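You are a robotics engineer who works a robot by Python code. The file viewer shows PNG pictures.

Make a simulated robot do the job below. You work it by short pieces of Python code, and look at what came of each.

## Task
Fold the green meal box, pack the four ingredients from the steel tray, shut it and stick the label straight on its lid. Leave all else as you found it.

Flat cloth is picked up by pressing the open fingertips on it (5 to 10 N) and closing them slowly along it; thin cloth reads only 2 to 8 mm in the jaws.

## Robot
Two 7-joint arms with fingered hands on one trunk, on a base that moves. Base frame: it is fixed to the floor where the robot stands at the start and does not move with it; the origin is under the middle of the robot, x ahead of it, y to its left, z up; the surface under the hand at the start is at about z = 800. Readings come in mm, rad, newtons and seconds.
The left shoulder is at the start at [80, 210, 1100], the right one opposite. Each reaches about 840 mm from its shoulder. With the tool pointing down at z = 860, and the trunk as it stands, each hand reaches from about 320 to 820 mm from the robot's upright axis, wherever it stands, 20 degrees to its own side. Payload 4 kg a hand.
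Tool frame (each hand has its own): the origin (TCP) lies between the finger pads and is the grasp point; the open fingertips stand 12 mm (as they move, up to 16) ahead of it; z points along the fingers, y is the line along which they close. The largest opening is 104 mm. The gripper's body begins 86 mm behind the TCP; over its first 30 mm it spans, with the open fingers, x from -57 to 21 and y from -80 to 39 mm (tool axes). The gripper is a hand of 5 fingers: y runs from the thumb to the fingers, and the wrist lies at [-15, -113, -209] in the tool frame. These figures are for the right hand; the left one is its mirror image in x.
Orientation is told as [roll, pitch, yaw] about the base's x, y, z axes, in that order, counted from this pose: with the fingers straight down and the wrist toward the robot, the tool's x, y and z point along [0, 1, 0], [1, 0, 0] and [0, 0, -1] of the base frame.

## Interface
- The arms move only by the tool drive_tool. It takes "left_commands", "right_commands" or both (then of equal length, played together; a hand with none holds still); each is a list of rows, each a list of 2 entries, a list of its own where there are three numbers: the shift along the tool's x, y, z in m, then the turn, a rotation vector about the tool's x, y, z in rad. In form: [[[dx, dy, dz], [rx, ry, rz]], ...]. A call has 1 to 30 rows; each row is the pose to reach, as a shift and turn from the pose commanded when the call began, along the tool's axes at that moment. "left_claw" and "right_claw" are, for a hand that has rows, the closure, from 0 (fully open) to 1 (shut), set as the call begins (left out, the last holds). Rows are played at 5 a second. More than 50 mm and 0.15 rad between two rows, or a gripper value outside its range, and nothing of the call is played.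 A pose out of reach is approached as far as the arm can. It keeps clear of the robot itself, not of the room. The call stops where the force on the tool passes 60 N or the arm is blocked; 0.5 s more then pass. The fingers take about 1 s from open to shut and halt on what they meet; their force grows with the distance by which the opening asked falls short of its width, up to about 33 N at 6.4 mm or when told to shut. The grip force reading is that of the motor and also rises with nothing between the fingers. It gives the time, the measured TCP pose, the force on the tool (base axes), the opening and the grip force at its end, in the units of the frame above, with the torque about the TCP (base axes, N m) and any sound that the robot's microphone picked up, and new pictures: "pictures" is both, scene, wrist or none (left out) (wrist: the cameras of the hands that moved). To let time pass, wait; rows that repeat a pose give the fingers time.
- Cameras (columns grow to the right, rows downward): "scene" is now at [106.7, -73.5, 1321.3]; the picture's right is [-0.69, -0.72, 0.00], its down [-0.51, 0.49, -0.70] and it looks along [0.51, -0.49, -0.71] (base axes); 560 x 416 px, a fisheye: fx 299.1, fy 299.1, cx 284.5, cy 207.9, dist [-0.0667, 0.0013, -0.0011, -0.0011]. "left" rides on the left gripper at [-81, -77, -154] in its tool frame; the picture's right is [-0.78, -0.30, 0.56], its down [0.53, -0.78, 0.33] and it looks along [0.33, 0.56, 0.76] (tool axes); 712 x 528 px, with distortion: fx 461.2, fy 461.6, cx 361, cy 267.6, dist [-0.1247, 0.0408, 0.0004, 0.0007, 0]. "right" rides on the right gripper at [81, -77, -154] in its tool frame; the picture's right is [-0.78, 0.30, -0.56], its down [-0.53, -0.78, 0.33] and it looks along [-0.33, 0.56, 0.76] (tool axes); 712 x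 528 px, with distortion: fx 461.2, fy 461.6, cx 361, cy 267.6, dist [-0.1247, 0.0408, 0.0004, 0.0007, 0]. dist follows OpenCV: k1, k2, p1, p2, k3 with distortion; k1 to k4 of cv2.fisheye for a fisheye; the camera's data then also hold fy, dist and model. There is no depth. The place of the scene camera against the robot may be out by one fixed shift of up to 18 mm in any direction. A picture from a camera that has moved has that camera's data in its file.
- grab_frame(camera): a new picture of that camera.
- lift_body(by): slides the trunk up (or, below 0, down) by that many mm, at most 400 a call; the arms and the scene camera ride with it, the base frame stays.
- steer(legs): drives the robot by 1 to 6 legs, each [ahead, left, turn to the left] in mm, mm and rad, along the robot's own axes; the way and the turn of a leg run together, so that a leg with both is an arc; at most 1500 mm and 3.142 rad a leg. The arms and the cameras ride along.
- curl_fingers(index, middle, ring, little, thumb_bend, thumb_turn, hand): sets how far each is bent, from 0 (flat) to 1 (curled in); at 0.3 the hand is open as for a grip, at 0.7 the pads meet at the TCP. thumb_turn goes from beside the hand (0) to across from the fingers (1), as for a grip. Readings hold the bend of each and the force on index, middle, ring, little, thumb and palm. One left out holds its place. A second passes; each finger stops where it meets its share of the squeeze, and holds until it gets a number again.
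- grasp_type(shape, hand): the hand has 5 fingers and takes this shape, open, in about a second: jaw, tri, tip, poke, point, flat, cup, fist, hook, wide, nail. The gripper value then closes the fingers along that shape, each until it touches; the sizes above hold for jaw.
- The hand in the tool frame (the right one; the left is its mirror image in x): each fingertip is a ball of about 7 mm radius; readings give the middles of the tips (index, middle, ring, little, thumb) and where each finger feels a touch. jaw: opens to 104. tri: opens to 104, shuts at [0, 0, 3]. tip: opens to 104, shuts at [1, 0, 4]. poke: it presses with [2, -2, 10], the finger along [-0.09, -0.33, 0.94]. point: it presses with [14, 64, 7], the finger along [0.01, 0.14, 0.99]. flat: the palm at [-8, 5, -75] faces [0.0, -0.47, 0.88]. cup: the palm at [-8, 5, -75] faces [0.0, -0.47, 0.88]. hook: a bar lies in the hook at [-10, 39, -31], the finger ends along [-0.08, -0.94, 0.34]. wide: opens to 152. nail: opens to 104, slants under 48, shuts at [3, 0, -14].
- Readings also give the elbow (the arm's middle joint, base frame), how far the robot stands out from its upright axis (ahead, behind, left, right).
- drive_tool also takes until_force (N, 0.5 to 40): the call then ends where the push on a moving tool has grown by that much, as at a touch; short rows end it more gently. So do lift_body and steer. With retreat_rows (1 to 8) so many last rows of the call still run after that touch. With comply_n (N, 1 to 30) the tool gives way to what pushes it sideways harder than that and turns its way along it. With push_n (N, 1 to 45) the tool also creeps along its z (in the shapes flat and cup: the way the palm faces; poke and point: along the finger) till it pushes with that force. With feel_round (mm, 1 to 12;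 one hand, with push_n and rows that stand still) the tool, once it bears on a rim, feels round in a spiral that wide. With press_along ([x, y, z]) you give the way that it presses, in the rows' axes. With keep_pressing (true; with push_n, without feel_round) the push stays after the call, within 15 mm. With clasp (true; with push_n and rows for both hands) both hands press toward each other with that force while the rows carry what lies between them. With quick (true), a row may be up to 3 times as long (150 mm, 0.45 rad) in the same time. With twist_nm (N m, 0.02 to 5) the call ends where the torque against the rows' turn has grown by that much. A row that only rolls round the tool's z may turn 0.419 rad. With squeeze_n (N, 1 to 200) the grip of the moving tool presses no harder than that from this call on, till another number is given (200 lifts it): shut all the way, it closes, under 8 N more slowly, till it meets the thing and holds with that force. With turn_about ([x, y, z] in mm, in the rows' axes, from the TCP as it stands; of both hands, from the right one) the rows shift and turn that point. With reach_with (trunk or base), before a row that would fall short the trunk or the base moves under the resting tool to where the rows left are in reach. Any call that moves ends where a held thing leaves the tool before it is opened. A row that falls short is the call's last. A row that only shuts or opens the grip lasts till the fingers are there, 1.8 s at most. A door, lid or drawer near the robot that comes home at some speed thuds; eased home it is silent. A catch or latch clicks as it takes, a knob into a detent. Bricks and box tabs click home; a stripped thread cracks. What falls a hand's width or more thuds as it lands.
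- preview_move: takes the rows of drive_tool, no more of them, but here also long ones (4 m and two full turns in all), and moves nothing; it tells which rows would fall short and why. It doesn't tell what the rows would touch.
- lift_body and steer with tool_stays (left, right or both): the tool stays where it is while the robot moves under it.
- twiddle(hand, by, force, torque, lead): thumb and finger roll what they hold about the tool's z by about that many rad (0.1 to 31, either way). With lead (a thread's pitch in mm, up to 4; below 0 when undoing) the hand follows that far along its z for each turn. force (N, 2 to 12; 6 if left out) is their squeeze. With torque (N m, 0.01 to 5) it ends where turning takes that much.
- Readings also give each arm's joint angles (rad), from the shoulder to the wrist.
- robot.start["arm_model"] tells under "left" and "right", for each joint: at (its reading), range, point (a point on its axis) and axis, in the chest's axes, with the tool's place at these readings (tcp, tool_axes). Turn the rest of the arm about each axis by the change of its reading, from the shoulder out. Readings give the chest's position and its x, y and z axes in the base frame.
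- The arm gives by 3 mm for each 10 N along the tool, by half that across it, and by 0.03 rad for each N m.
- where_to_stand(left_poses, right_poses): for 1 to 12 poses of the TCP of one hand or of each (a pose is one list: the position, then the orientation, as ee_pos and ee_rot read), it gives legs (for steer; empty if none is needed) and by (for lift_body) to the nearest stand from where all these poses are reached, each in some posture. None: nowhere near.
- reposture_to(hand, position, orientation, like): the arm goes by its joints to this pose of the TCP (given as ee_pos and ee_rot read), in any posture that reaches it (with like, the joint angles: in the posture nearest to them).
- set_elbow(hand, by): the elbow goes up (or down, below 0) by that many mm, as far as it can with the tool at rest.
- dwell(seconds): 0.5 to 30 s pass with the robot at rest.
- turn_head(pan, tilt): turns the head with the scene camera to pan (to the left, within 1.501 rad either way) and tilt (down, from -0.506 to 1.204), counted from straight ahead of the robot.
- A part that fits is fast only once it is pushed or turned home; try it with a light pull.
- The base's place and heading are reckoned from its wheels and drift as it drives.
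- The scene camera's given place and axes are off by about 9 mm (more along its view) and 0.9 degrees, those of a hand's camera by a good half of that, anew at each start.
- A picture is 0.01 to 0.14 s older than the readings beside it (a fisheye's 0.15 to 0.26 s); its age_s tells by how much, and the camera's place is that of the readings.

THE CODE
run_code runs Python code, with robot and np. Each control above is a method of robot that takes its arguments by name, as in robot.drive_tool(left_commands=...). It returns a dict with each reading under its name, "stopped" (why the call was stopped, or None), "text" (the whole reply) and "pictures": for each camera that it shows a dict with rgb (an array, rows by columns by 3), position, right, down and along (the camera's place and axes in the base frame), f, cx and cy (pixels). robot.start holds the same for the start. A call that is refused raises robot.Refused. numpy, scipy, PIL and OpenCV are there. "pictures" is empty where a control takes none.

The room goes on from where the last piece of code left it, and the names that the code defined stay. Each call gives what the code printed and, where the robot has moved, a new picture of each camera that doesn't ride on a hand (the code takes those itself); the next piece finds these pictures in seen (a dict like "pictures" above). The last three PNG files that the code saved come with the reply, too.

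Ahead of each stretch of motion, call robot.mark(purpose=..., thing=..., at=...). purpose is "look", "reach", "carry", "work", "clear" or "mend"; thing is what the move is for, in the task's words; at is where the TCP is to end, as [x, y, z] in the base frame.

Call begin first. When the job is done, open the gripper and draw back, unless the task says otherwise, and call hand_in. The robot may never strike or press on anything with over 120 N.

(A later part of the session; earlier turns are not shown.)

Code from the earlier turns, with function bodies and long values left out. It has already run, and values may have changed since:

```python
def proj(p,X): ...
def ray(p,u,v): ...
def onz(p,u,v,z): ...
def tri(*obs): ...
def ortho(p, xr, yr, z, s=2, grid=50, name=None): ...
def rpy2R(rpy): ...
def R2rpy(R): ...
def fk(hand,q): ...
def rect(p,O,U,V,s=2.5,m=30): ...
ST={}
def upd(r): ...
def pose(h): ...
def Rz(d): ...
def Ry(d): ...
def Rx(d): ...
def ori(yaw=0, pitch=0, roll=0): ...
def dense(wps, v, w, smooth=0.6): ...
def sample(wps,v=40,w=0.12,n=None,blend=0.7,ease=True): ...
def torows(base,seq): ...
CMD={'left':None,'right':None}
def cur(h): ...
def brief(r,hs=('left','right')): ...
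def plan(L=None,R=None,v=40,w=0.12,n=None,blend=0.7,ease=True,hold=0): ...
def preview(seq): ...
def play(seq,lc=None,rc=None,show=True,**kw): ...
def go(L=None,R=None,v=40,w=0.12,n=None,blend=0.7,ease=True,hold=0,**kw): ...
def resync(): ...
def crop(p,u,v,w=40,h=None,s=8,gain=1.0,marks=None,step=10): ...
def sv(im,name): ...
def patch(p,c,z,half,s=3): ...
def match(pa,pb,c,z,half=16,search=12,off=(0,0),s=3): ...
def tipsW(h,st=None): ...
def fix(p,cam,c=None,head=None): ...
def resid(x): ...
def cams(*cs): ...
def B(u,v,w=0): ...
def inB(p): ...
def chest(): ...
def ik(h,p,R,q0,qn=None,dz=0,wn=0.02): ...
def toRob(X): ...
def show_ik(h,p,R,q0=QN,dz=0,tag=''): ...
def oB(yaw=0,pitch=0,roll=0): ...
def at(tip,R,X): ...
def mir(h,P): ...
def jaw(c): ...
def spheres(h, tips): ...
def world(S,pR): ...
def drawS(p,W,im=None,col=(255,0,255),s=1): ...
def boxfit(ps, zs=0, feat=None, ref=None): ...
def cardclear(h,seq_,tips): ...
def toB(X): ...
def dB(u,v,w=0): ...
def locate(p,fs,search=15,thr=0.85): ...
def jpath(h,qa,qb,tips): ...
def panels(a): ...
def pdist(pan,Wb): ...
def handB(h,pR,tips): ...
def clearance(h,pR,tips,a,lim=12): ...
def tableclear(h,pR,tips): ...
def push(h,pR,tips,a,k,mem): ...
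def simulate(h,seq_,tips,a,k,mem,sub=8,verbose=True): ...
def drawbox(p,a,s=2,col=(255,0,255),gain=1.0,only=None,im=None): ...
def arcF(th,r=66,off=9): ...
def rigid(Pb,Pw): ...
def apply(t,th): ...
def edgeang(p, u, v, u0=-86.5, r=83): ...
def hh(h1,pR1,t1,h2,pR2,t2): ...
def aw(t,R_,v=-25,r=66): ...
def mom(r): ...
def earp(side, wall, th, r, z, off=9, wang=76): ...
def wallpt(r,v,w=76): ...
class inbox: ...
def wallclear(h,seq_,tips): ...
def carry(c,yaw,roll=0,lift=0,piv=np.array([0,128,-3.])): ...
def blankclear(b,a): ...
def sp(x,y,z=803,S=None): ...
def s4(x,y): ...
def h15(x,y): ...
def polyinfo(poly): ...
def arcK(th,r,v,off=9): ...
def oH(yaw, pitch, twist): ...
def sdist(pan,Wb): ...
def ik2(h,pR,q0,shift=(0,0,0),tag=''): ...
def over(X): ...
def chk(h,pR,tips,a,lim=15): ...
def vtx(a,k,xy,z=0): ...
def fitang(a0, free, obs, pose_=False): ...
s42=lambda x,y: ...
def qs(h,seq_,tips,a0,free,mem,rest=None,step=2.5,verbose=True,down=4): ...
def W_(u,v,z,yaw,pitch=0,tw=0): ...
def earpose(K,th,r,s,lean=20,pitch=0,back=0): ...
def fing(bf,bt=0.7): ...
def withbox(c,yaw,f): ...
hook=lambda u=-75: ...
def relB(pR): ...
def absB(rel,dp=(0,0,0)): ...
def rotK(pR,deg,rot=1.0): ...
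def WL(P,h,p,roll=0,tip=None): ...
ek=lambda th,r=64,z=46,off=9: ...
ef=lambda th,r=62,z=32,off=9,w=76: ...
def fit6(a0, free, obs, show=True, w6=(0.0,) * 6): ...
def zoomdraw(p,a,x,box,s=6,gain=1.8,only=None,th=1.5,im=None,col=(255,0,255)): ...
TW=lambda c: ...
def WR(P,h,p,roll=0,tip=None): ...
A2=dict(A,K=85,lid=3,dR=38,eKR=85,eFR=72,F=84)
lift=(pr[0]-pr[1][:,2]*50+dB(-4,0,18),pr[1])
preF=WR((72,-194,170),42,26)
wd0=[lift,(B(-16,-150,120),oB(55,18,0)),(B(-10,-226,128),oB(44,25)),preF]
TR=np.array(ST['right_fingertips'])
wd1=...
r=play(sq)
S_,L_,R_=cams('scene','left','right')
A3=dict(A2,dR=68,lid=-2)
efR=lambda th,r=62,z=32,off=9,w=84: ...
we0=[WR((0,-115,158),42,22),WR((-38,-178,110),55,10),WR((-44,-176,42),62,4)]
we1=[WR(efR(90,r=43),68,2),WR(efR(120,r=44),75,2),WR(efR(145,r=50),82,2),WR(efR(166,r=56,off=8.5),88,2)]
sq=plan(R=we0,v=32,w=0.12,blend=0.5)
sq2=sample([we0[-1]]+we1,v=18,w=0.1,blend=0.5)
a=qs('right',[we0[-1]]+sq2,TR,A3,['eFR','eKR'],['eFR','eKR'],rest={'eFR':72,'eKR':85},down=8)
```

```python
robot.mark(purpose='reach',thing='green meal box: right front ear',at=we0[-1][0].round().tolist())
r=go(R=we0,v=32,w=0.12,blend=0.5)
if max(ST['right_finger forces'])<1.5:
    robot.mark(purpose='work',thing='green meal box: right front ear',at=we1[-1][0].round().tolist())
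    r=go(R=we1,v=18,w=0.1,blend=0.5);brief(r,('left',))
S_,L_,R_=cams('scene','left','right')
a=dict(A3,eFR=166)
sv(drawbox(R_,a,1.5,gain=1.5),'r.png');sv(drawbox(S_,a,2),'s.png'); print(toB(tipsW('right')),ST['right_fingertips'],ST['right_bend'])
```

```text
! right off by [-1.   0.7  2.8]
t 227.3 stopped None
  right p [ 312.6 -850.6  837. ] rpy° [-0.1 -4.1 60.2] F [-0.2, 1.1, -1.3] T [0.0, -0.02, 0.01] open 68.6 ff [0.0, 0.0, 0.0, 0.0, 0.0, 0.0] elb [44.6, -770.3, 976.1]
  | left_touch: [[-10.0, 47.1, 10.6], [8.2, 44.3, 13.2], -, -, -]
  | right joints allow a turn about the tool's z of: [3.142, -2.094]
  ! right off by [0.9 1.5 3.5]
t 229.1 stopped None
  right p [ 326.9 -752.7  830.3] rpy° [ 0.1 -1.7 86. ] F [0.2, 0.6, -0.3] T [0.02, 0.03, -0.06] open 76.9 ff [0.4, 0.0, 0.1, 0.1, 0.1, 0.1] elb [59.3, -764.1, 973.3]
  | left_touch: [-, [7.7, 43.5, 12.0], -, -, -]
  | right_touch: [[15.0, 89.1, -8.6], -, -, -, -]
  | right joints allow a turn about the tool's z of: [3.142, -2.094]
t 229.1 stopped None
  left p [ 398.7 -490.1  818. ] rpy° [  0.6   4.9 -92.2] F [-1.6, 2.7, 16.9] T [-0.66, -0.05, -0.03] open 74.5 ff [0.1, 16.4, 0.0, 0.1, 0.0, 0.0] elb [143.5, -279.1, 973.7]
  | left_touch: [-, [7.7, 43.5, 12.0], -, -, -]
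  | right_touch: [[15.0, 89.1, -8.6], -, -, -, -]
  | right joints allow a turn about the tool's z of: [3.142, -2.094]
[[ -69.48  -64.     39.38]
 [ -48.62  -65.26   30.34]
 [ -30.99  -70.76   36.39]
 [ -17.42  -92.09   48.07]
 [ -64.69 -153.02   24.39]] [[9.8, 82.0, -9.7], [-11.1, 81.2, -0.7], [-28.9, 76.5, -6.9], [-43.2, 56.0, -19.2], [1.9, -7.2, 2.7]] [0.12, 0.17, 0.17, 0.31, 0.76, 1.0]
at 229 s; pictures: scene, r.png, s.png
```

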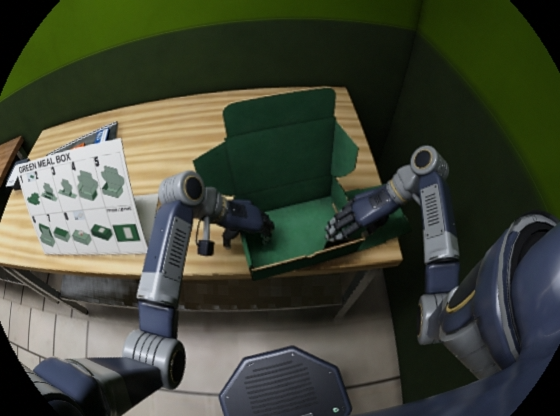

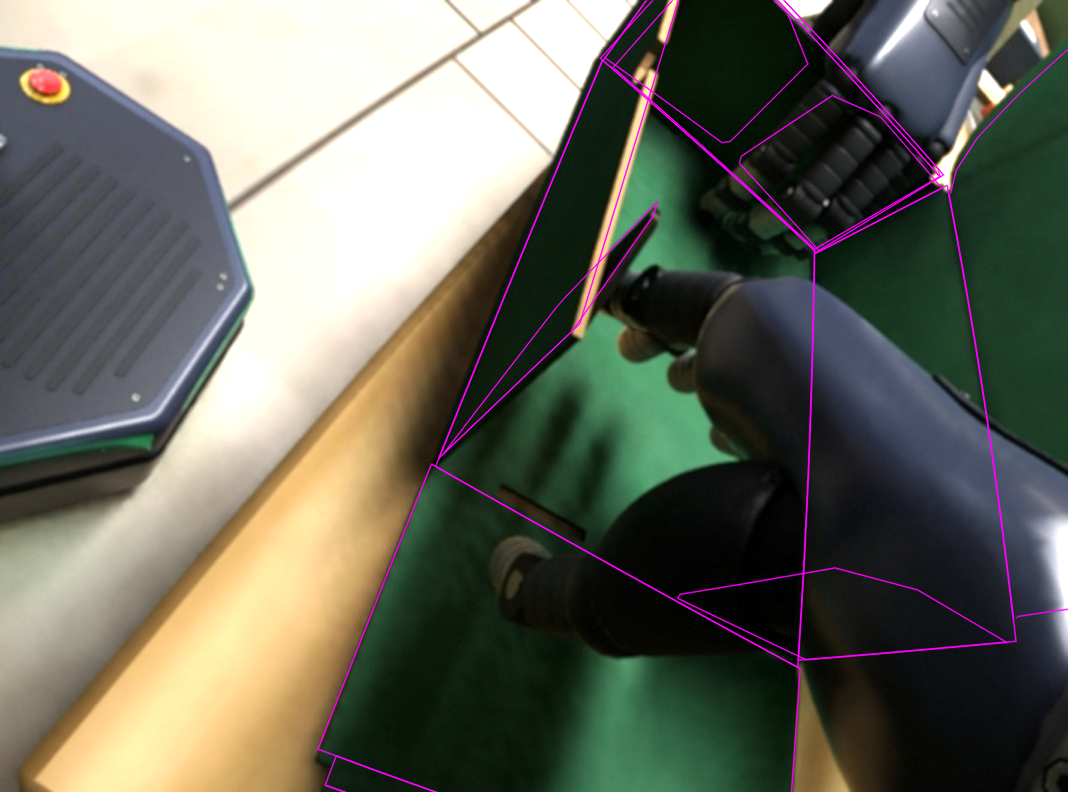

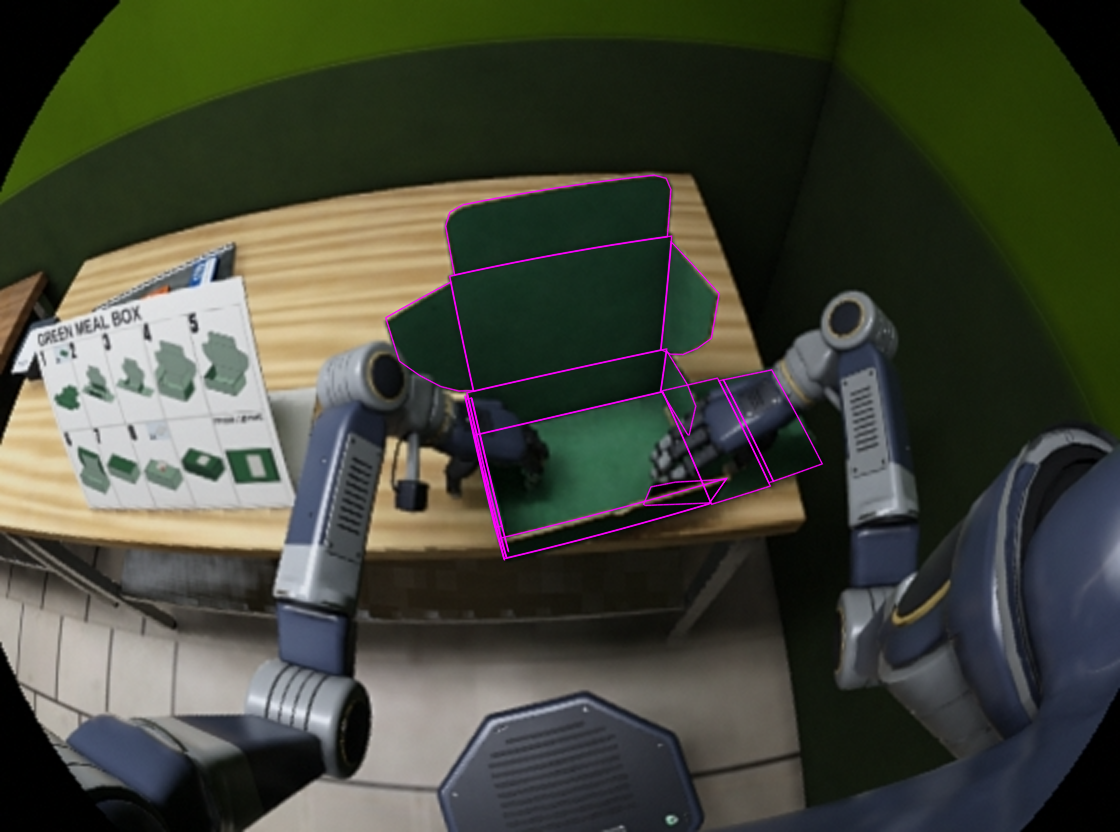

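```python
CMD['right']=None
TR=np.array(ST['right_fingertips']);IR=TR[0];A3.update(eFR=85)
out=[WR((-62,-150,46),62,5),WR((-86,-232,52),30,13),WR((-122,-284,30),14,24),WR((-116,-286,-21),12,29)]
sq=plan(R=out,v=32,w=0.13,blend=0.5)
for s in sq['right']: print(chk('right',s,TR,A3,10),toB(s[0]+s[1]@IR).round())
preview(sq)
up1=[WR((-68,-284,-20),12,29),WR((-64,-282,18),14,29),WR((-55,-260,68),22,28),WR((-45,-226,113),34,28),WR((-36,-186,141),50,29)]
preview(plan(R=out+up1,v=50,w=0.14))
```

```text
((20.6, 'T1.0'), 184, {'eFR': (-6.6, 'R0.1')}) [-68. -75.  40.]
((21.0, 'T1.0'), 156, {'eFR': (-9.7, 'I0.4')}) [-66. -97.  42.]
((21.4, 'T1.0'), 129, {'eFR': (-8.6, 'M0.9')}) [ -64. -120.   44.]
((21.7, 'T1.0'), 105, {'eFR': (8.1, 'I1.0')}) [ -63. -144.   46.]
((20.8, 'T1.0'), 87, {}) [ -65. -163.   47.]
((20.2, 'T1.0'), 74, {}) [ -69. -179.   48.]
((24.5, 'T1.0'), 63, {}) [ -74. -197.   50.]
((32.8, 'T1.0'), 55, {}) [ -80. -215.   51.]
((37.7, 'M1.0'), 48, {}) [ -88. -234.   50.]
((36.3, 'M1.0'), 39, {}) [-100. -253.   43.]
((39.7, 'I1.0'), 34, {}) [-113. -272.   35.]
((38.3, 'I1.0'), 32, {}) [-120. -284.   19.]
((33.1, 'I1.0'), 34, {}) [-118. -285.   -8.]
((33.3, 'I1.0'), 35, {}) [-116. -286.  -21.]
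every row is in reach
right fingertips at the last pose, as now bent (base frame): [[269.0, -892.0, 781.0], [276.0, -911.0, 772.0], [273.0, -929.0, 776.0], [252.0, -947.0, 776.0], [199.0, -912.0, 726.0]]
every row is in reach
right fingertips at the last pose, as now bent (base frame): [[353.0, -795.0, 943.0], [370.0, -806.0, 935.0], [379.0, -823.0, 938.0], [374.0, -850.0, 938.0], [311.0, -854.0, 888.0]]
at 229 s; pictures: scene
```

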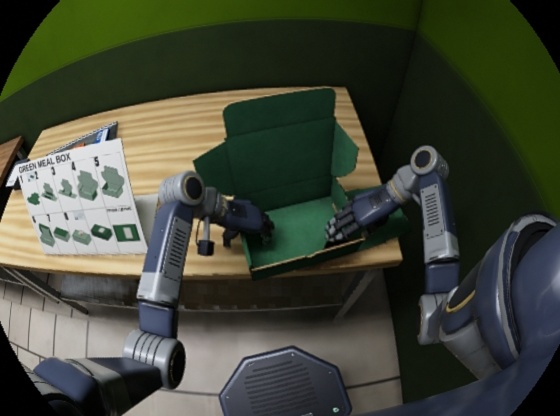

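```python
robot.mark(purpose='reach',thing='green meal box: right side wall',at=up1[0][0].round().tolist())
r=play(sq);brief(r,('left',))
S_,L_,R_=cams('scene','left','right')
sv(drawbox(R_,A3,1.5,gain=1.5),'r.png');sv(drawbox(S_,A3,2),'s.png'); print(toB(tipsW('right')),ST['right_fingertips'],ST['right_bend'])
```

```text
t 232.4 stopped None
  right p [ 204.6 -910.6  732.5] rpy° [  0.2 -29.1   9.7] F [0.3, 0.4, -0.1] T [-0.02, 0.01, 0.01] open 76.0 ff [0.0, 0.0, 0.0, 0.0, 0.0, 0.1] elb [28.0, -674.4, 958.4]
  | left_touch: [-, [7.3, 43.8, 11.9], -, -, -]
  | right joints allow a turn about the tool's z of: [4.363, -1.396]
t 232.4 stopped None
  left p [ 398.6 -490.1  817.9] rpy° [  0.8   4.9 -92.2] F [-0.5, 1.1, 16.5] T [-0.69, -0.08, -0.01] open 74.0 ff [0.0, 16.4, 0.0, 0.0, 0.1, 0.0] elb [143.5, -279.1, 973.7]
  | left_touch: [-, [7.3, 43.8, 11.9], -, -, -]
  | right joints allow a turn about the tool's z of: [4.363, -1.396]
[[-115.88 -285.17  -22.34]
 [-107.85 -304.61  -30.43]
 [-111.18 -323.51  -27.36]
 [-131.64 -342.39  -26.64]
 [-184.74 -307.33  -76.95]] [[9.6, 81.7, -9.6], [-11.1, 81.2, -0.7], [-28.9, 76.5, -6.9], [-43.2, 56.0, -19.2], [1.8, -7.7, 3.1]] [0.12, 0.17, 0.17, 0.31, 0.74, 1.0]
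at 232 s; pictures: scene, r.png, s.png
```

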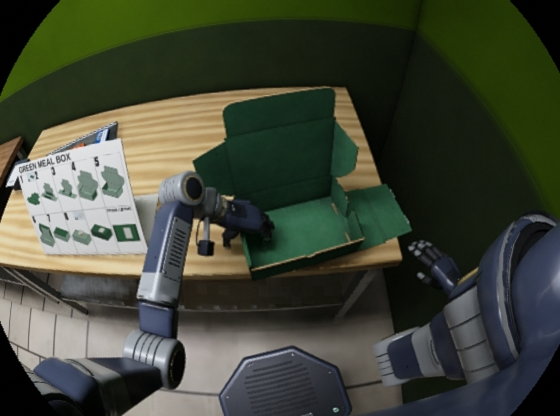

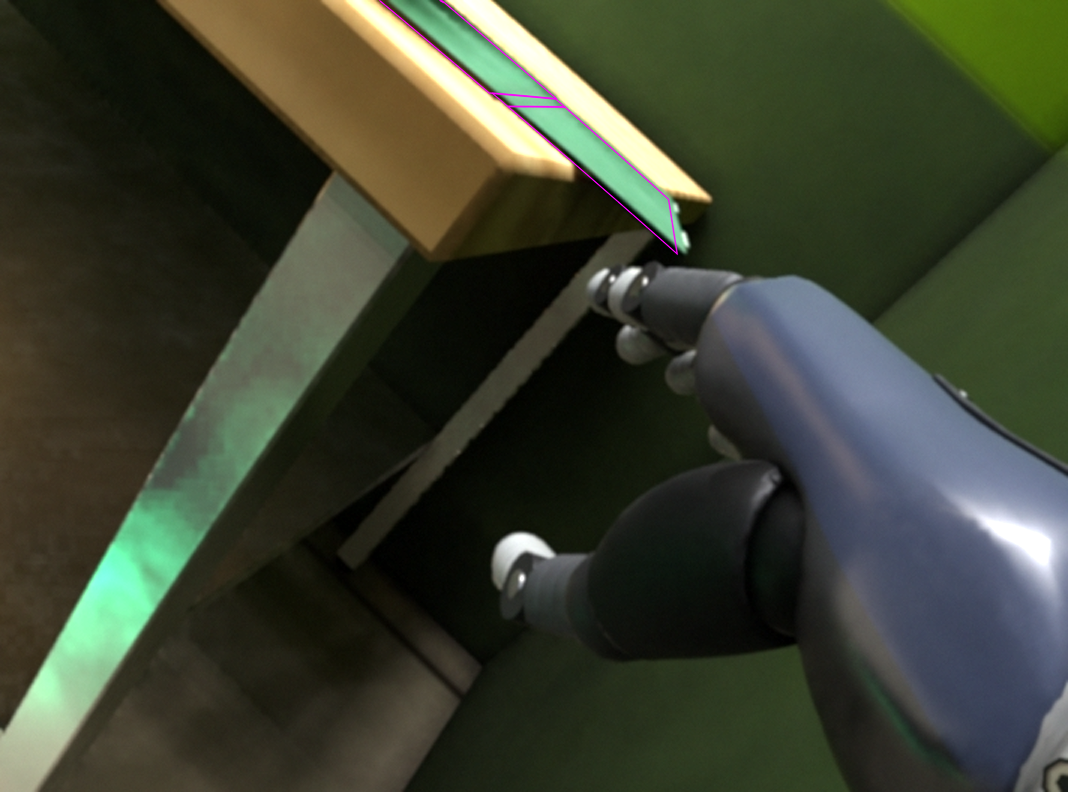

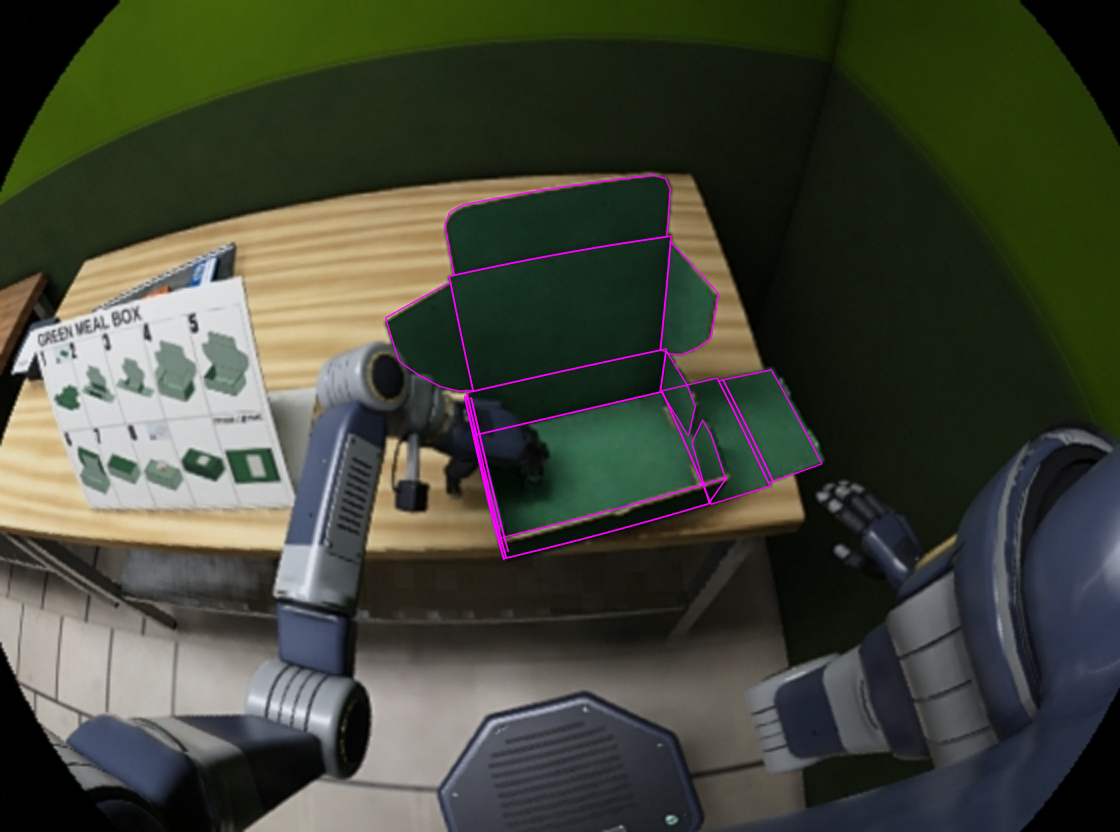

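```python
up1=[WR((-66,-282,-20),12,29),WR((-63,-280,18),14,29),WR((-55,-260,68),22,28),WR((-45,-226,113),34,28),WR((-36,-186,141),50,29),WR((-32,-160,146),61,30)]
sq=plan(R=up1,v=21,w=0.1,blend=0.5)
print([(tableclear('right',s,TR)[0],wallclear('right',[s],TR)[0]) for s in sq['right']])
preview(sq)
robot.mark(purpose='work',thing='green meal box: right side wall',at=up1[-1][0].round().tolist())
r=play(sq);brief(r,('left',))
S_,L_,R_=cams('scene','left','right')
a=dict(A3,oR=68,tR=18,iR=12,eFR=88,eKR=88)
sv(drawbox(R_,a,1.5,gain=1.5),'r.png');sv(drawbox(S_,a,2),'s.png'); print(toB(tipsW('right')),ST['right_fingertips'],ST['right_bend'])
```

```text
[(30.6, 38), (25.2, 44), (20.3, 48), (18.3, 47), (24.3, 44), (36.0, 40), (45.6, 37), (44.7, 34), (47.5, 32), (55.7, 31), (63.7, 30), (70.5, 30), (78.9, 31), (83.9, 34), (85.8, 39), (86.7, 42)]
every row is in reach
right fingertips at the last pose, as now bent (base frame): [[357.0, -769.0, 948.0], [377.0, -776.0, 940.0], [389.0, -791.0, 943.0], [389.0, -819.0, 943.0], [329.0, -833.0, 892.0]]
  ! right off by [ 0.  -2.7 -1.7]
t 236.1 stopped None
  right p [ 331.3 -832.2  897.9] rpy° [  0.3 -30.3  58.8] F [-0.2, -1.2, 0.1] T [0.09, 0.0, -0.05] open 75.7 ff [0.9, 0.0, 0.0, 0.0, 0.1, 0.0] elb [64.4, -772.2, 984.0]
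  | left_touch: [[-10.6, 46.7, 11.7], [6.3, 42.9, 12.4], -, -, -]
  | right_touch: [[14.3, 88.7, -7.4], -, -, -, -]
  | right joints allow a turn about the tool's z of: [2.967, -1.571]
t 236.1 stopped None
  left p [ 399.6 -490.   817.9] rpy° [  0.7   4.7 -92.4] F [-1.1, 2.7, 19.4] T [-0.82, -0.02, -0.05] open 75.6 ff [2.9, 16.2, 0.1, 0.1, 0.0, 0.0] elb [143.1, -278.2, 976.9]
  | left_touch: [[-10.6, 46.7, 11.7], [6.3, 42.9, 12.4], -, -, -]
  | right_touch: [[14.3, 88.7, -7.4], -, -, -, -]
  | right joints allow a turn about the tool's z of: [2.967, -1.571]
[[ -31.66 -163.3   144.46]
 [ -11.62 -169.79  136.44]
 [   0.45 -184.72  139.34]
 [   1.34 -212.57  139.55]
 [ -58.37 -229.77   88.27]] [[9.6, 81.7, -9.6], [-11.1, 81.2, -0.7], [-28.9, 76.5, -6.9], [-43.2, 56.0, -19.2], [0.4, -8.0, 3.0]] [0.13, 0.17, 0.17, 0.31, 0.74, 1.0]
at 236 s; pictures: scene, r.png, s.png
```

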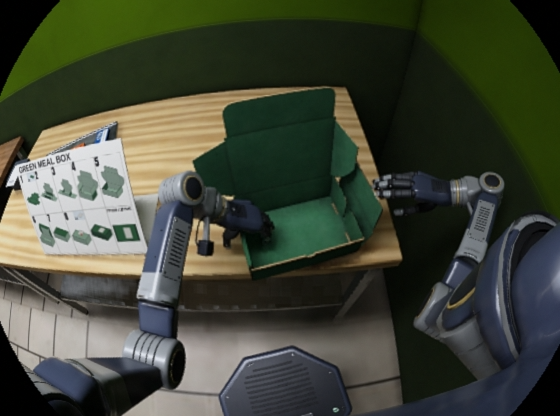

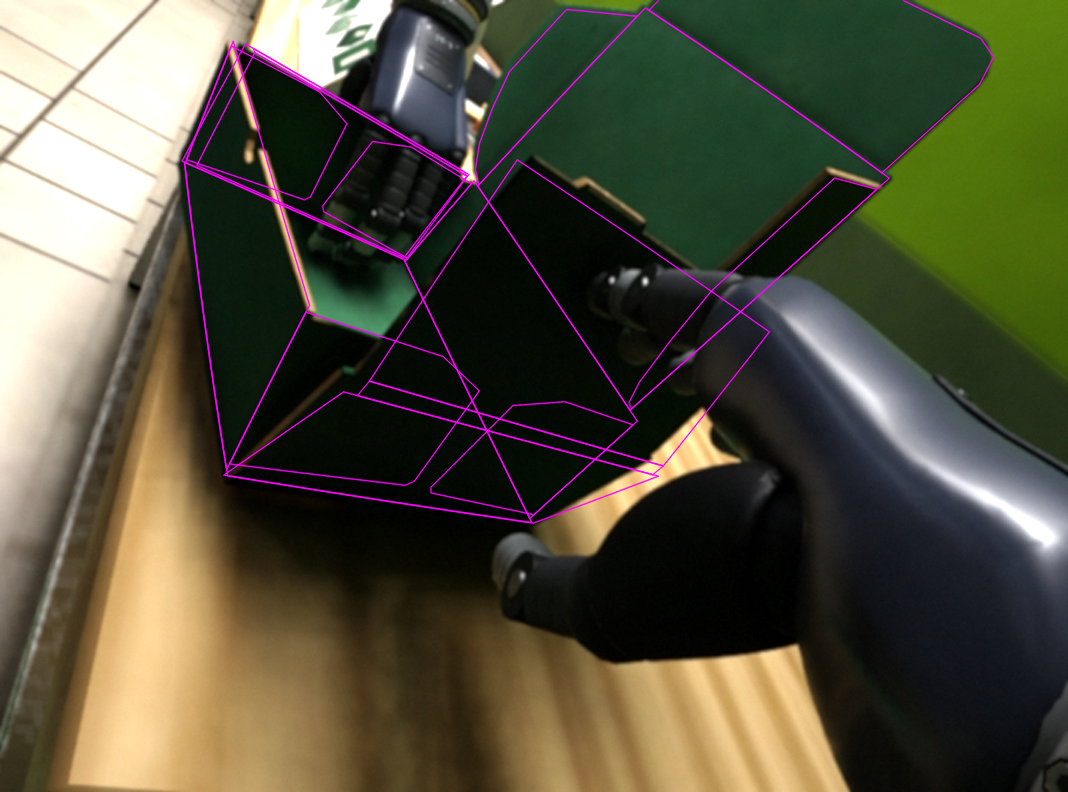

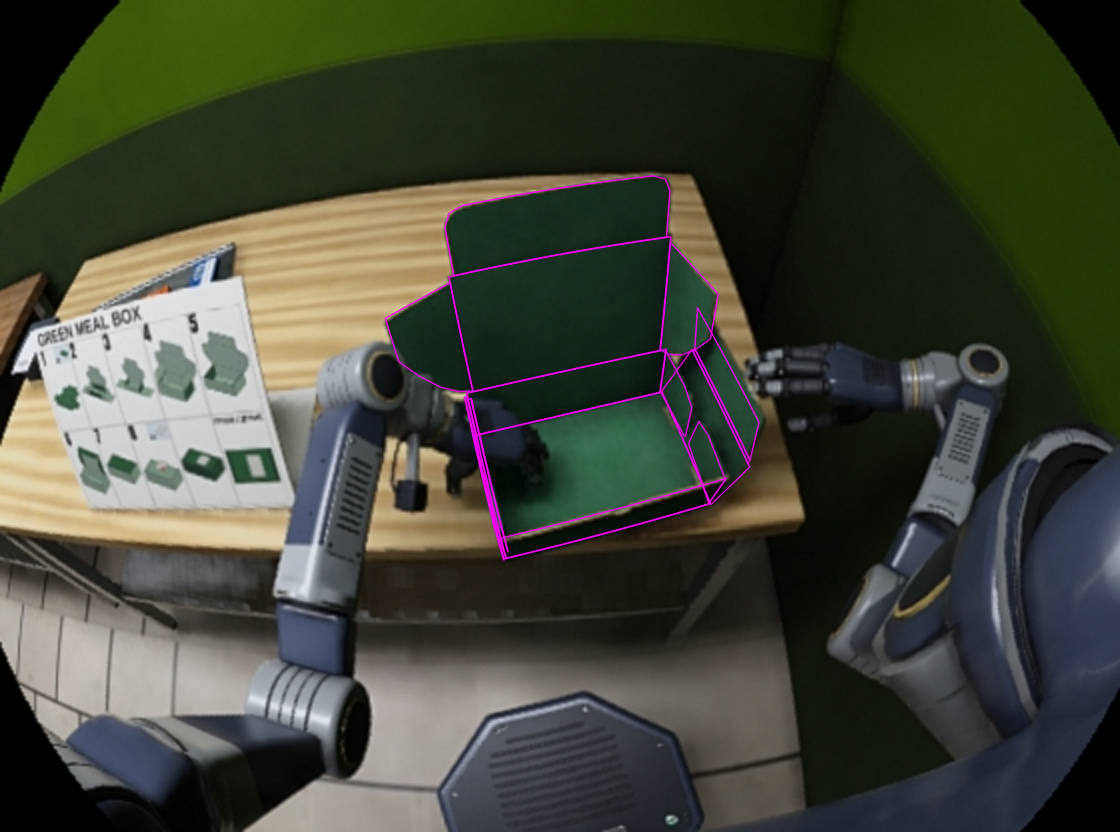

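```python
up2=[WR((-27,-132,146),72,31),WR((-22,-96,138),80,33)]
robot.mark(purpose='work',thing='green meal box: right side wall',at=up2[-1][0].round().tolist())
sq=plan(R=up2,v=10,w=0.06);preview(sq)
r=play(sq,until_force=9);brief(r,('left',))
S_,L_,R_=cams('scene','left','right')
a=dict(A3,oR=90,tR=25,iR=15,eFR=90,eKR=90,dR=145,lid=-12)
sv(drawbox(R_,a,1.5,gain=1.8),'r.png');sv(drawbox(S_,a,2),'s.png'); print(toB(tipsW('right')),ST['right_fingertips'],ST['right_bend'])
```

```text
every row is in reach
right fingertips at the last pose, as now bent (base frame): [[370.0, -705.0, 941.0], [391.0, -705.0, 933.0], [407.0, -716.0, 936.0], [416.0, -742.0, 934.0], [364.0, -774.0, 881.0]]
  ! right off by [ 4.1 -1.6  0.6]
t 239.5 stopped None
  right p [ 369.6 -769.9  888.8] rpy° [  0.1 -34.1  77.8] F [1.2, -3.2, 3.7] T [0.41, -0.01, -0.17] open 75.9 ff [0.2, 4.9, 0.1, 0.1, 0.2, 0.0] elb [90.2, -805.5, 1001.0]
  | left_touch: [[-10.1, 48.1, 10.8], [7.0, 45.0, 11.4], -, -, -]
  | right_touch: [-, [-7.0, 87.7, 3.3], -, -, -]
  | right joints allow a turn about the tool's z of: [4.363, -1.396]
t 239.5 stopped None
  left p [ 399.8 -489.7  819.3] rpy° [  0.9   5.3 -92.2] F [-1.7, 1.6, 18.4] T [-0.76, -0.05, -0.04] open 75.7 ff [2.9, 15.2, 0.0, 0.0, 0.1, 0.2] elb [143.1, -278.2, 976.9]
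  | left_touch: [[-10.1, 48.1, 10.8], [7.0, 45.0, 11.4], -, -, -]
  | right_touch: [-, [-7.0, 87.7, 3.3], -, -, -]
  | right joints allow a turn about the tool's z of: [4.363, -1.396]
[[ -17.64  -98.74  139.61]
 [   3.74  -97.94  133.03]
 [  19.76 -108.31  134.43]
 [  29.59 -134.34  133.09]
 [ -20.54 -166.46   78.83]] [[9.6, 81.7, -9.6], [-11.3, 81.8, -1.6], [-28.9, 76.5, -6.9], [-43.2, 56.0, -19.2], [0.4, -8.0, 3.0]] [0.12, 0.17, 0.17, 0.31, 0.75, 1.0]
at 239 s; pictures: scene, r.png, s.png
```

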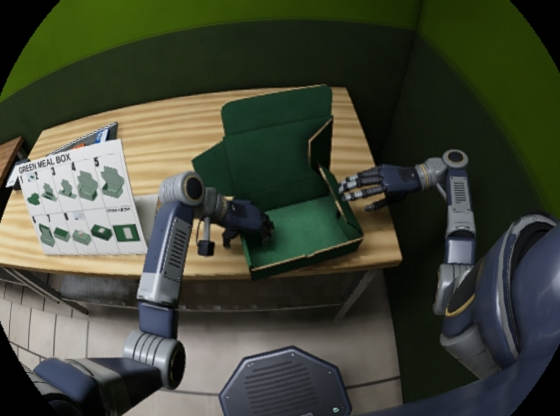

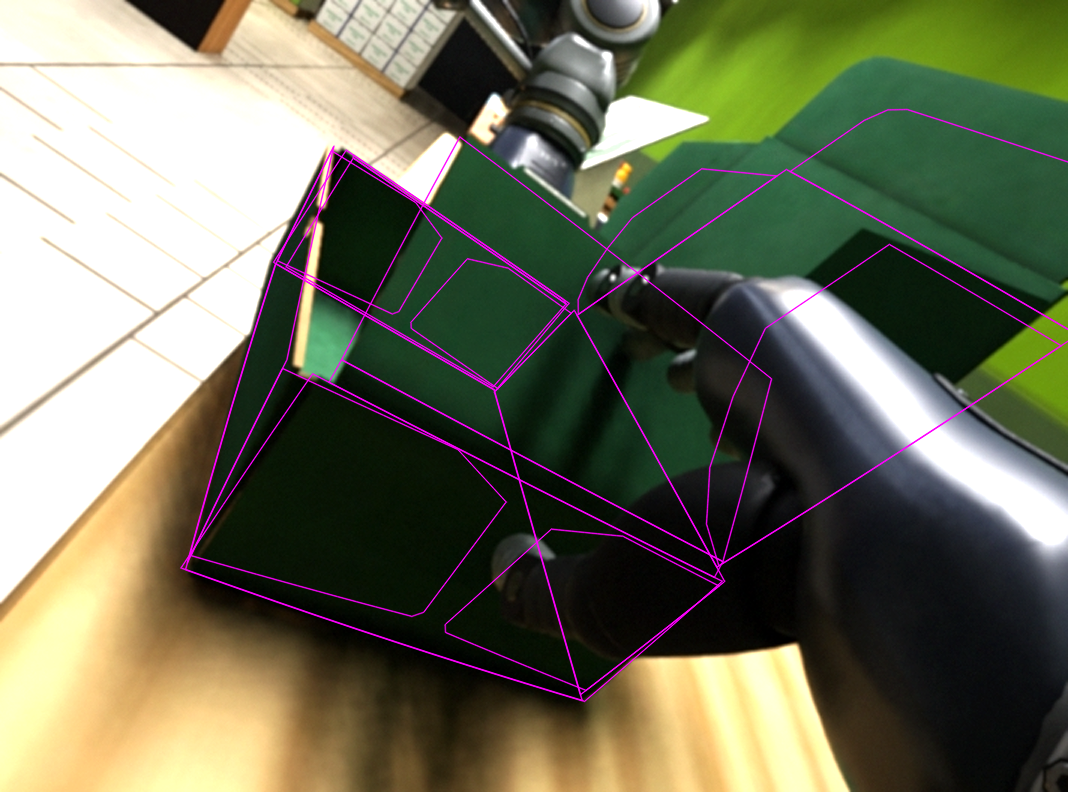

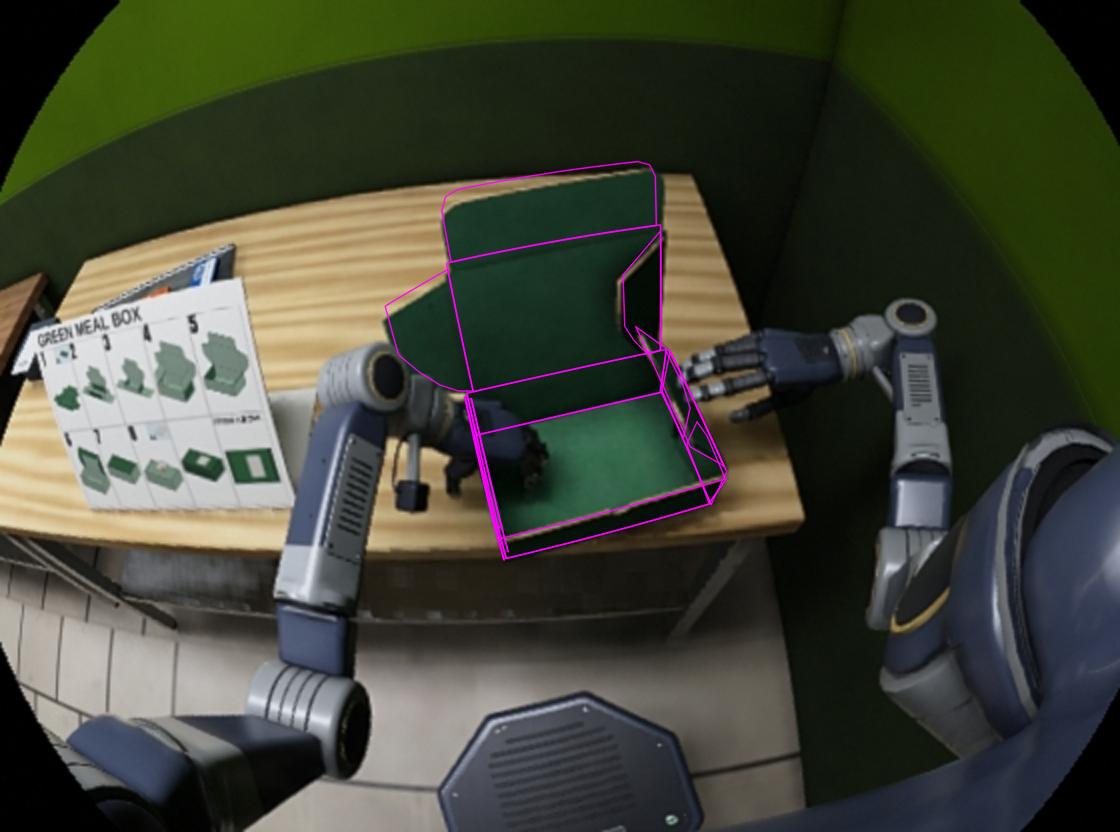

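```python
CMD['right']=None
TH0=np.array([0,-8,3.])
up3=[WR((-18,-70,124),85,33),WR((-12,-138,60),88,25,tip=TH0),WR((-12,-137.5,57),90,15,tip=TH0)]
robot.mark(purpose='work',thing='green meal box: right inner wall',at=up3[-1][0].round().tolist())
sq=plan(R=up3,v=12,w=0.07);preview(sq)
r=play(sq,until_force=10);brief(r,('left',))
S_,L_,R_=cams('scene','left','right')
a=dict(A3,oR=90,tR=72,iR=30,eFR=90,eKR=90,dR=85,lid=-4)
sv(drawbox(R_,a,1.5,gain=1.8),'r.png');sv(drawbox(S_,a,2),'s.png'); print(toB(tipsW('right')),ST['right_fingertips'],ST['right_bend'])
```

```text
every row is in reach
right fingertips at the last pose, as now bent (base frame): [[367.0, -661.0, 893.0], [388.0, -660.0, 885.0], [406.0, -666.0, 889.0], [419.0, -690.0, 895.0], [373.0, -745.0, 858.0]]
  ! right off by [-3.9  2.2 -0.7]
t 242.3 stopped None
  right p [ 374.1 -736.9  864.3] rpy° [  0.1 -14.2  88.2] F [0.2, 0.2, 3.7] T [0.12, -0.04, 0.07] open 77.5 ff [0.0, 2.2, 0.0, 0.0, 0.4, 0.0] elb [102.2, -799.8, 1001.4]
  | left_touch: [[-10.0, 48.0, 12.0], [6.3, 44.3, 11.8], -, -, -]
  | right_touch: [-, [-8.4, 74.6, 6.9], -, -, [0.1, -3.1, 4.3]]
  | right joints allow a turn about the tool's z of: [3.142, -1.571]
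t 242.3 stopped None
  left p [ 400.  -489.7  819.1] rpy° [  1.    5.2 -92.2] F [0.5, 1.6, 17.7] T [-0.73, -0.08, 0.03] open 74.4 ff [0.8, 16.3, 0.0, 0.0, 0.1, 0.0] elb [143.8, -277.8, 973.0]
  | left_touch: [[-10.0, 48.0, 12.0], [6.3, 44.3, 11.8], -, -, -]
  | right_touch: [-, [-8.4, 74.6, 6.9], -, -, [0.1, -3.1, 4.3]]
  | right joints allow a turn about the tool's z of: [3.142, -1.571]
[[ -25.75  -51.72   90.67]
 [  -7.76  -53.35   78.57]
 [  13.35  -54.44   87.23]
 [  27.14  -78.82   93.62]
 [ -17.1  -136.58   56.38]] [[9.6, 81.7, -9.6], [-8.4, 77.1, 1.7], [-29.5, 78.1, -7.0], [-43.2, 56.0, -19.2], [1.2, -9.0, 2.8]] [0.12, 0.19, 0.17, 0.31, 0.73, 1.0]
at 242 s; pictures: scene, r.png, s.png
```

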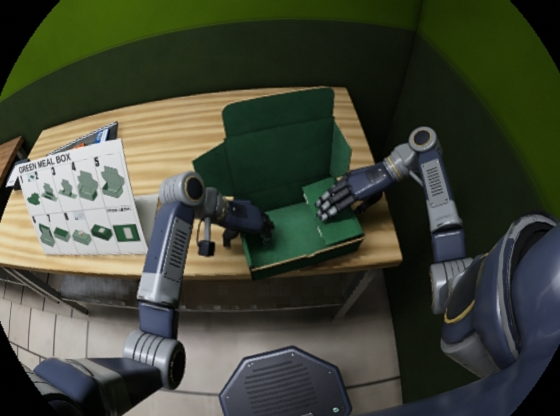

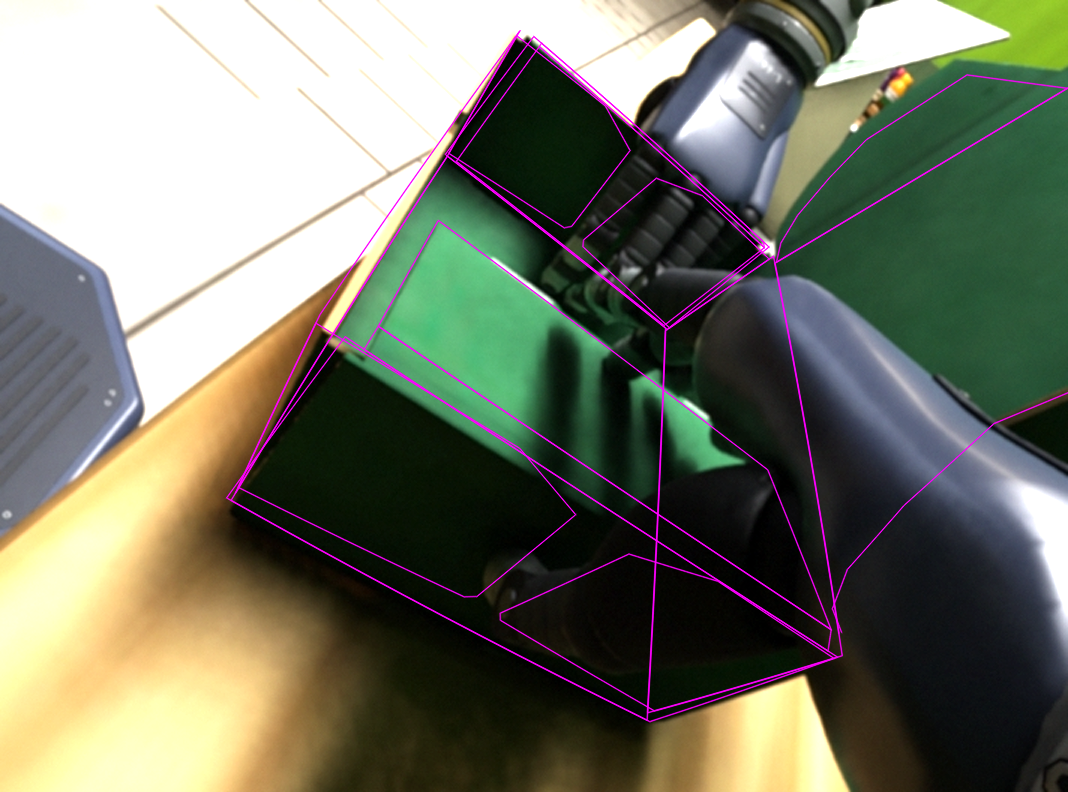

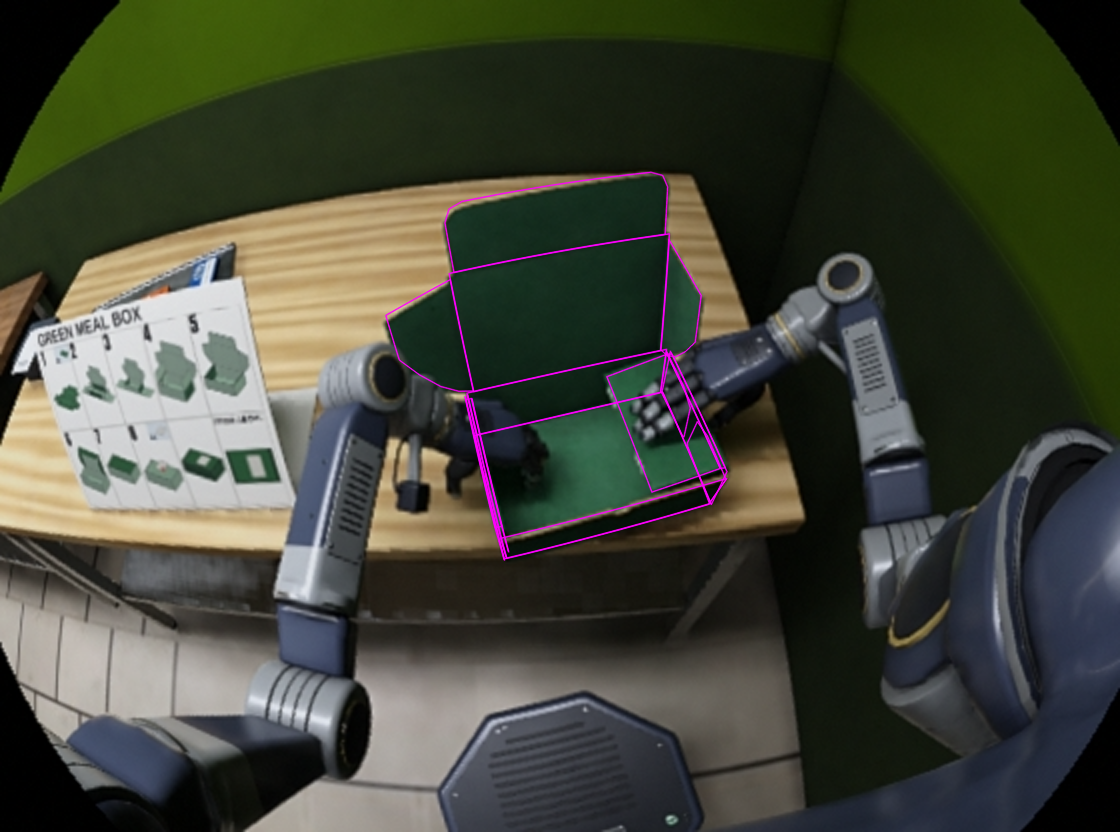

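```python
r=upd(robot.curl_fingers(index=0.36,middle=0.36,ring=0.36,little=0.38,hand='right'));brief(r,('right',))
CMD['right']=None
wp=[WR((-10,-137.5,44),90,7,tip=TH0),WR((-8,-137.5,30),90,0,tip=TH0)]
robot.mark(purpose='work',thing='green meal box: right inner wall',at=wp[-1][0].round().tolist())
r=go(R=wp,v=8,w=0.05,until_force=13);brief(r,('left',))
S_,L_,R_=cams('scene','left','right')
a=dict(A3,oR=90,tR=88,iR=58,eFR=90,eKR=90,dR=85,lid=-4)
sv(drawbox(R_,a,1.5,gain=1.8),'r.png');sv(drawbox(S_,a,2),'s.png'); print(toB(tipsW('right')),ST['right_fingertips'],ST['right_bend'])
```

```text
t 243.7 stopped None
  right p [ 374.8 -739.2  863. ] rpy° [  0.1 -14.2  88.2] F [0.9, -1.6, 0.1] T [0.05, -0.01, -0.01] open 37.4 ff [4.1, 0.1, 0.0, 0.2, 5.9, 0.0] elb [102.2, -799.8, 1001.4]
  | left_mean force: [0.32, 2.56, 18.19]
  | left_touch: [[-10.6, 47.0, 10.6], [7.6, 43.4, 13.0], -, -, -]
  | right_mean force: [0.44, -1.16, 1.36]
  | right_touch: [[6.9, 42.9, 8.8], -, -, -, [4.4, 0.0, 1.7]]
t 245.5 stopped None
  right p [ 381.2 -736.7  836.7] rpy° [ 0.2 -0.1 88.2] F [-1.1, -0.9, 2.4] T [0.13, -0.08, 0.01] open 46.5 ff [1.5, 0.1, 0.7, 0.0, 2.2, 1.0] elb [100.7, -792.5, 997.3]
  | left_touch: [[-10.0, 46.2, 10.8], [7.0, 44.2, 12.4], -, -, -]
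  | right_touch: [[5.8, 49.5, 7.3], -, [-26.7, 46.9, 3.4], -, [-0.3, -1.3, 2.0]]
  | right joints allow a turn about the tool's z of: [3.316, -1.92]
t 245.5 stopped None
  left p [ 399.4 -489.7  818.5] rpy° [  1.    5.2 -92.2] F [-0.2, 3.3, 19.0] T [-0.76, -0.03, -0.02] open 75.7 ff [5.3, 13.3, 0.0, 0.0, 0.1, 0.1] elb [144.2, -278.5, 975.3]
  | left_touch: [[-10.0, 46.2, 10.8], [7.0, 44.2, 12.4], -, -, -]
  | right_touch: [[5.8, 49.5, 7.3], -, [-26.7, 46.9, 3.4], -, [-0.3, -1.3, 2.0]]
  | right joints allow a turn about the tool's z of: [3.316, -1.92]
[[ -15.46  -74.41   30.77]
 [   2.71  -68.93   28.52]
 [  17.75  -75.88   33.57]
 [  33.7   -76.83   50.12]
 [  -8.   -136.68   32.09]] [[6.4, 53.7, 3.0], [-11.8, 59.1, 5.2], [-26.8, 52.1, 0.1], [-42.7, 51.1, -16.5], [-0.8, -8.6, 1.6]] [0.35, 0.3, 0.36, 0.37, 0.7, 1.0]
at 246 s; pictures: scene, r.png, s.png
```

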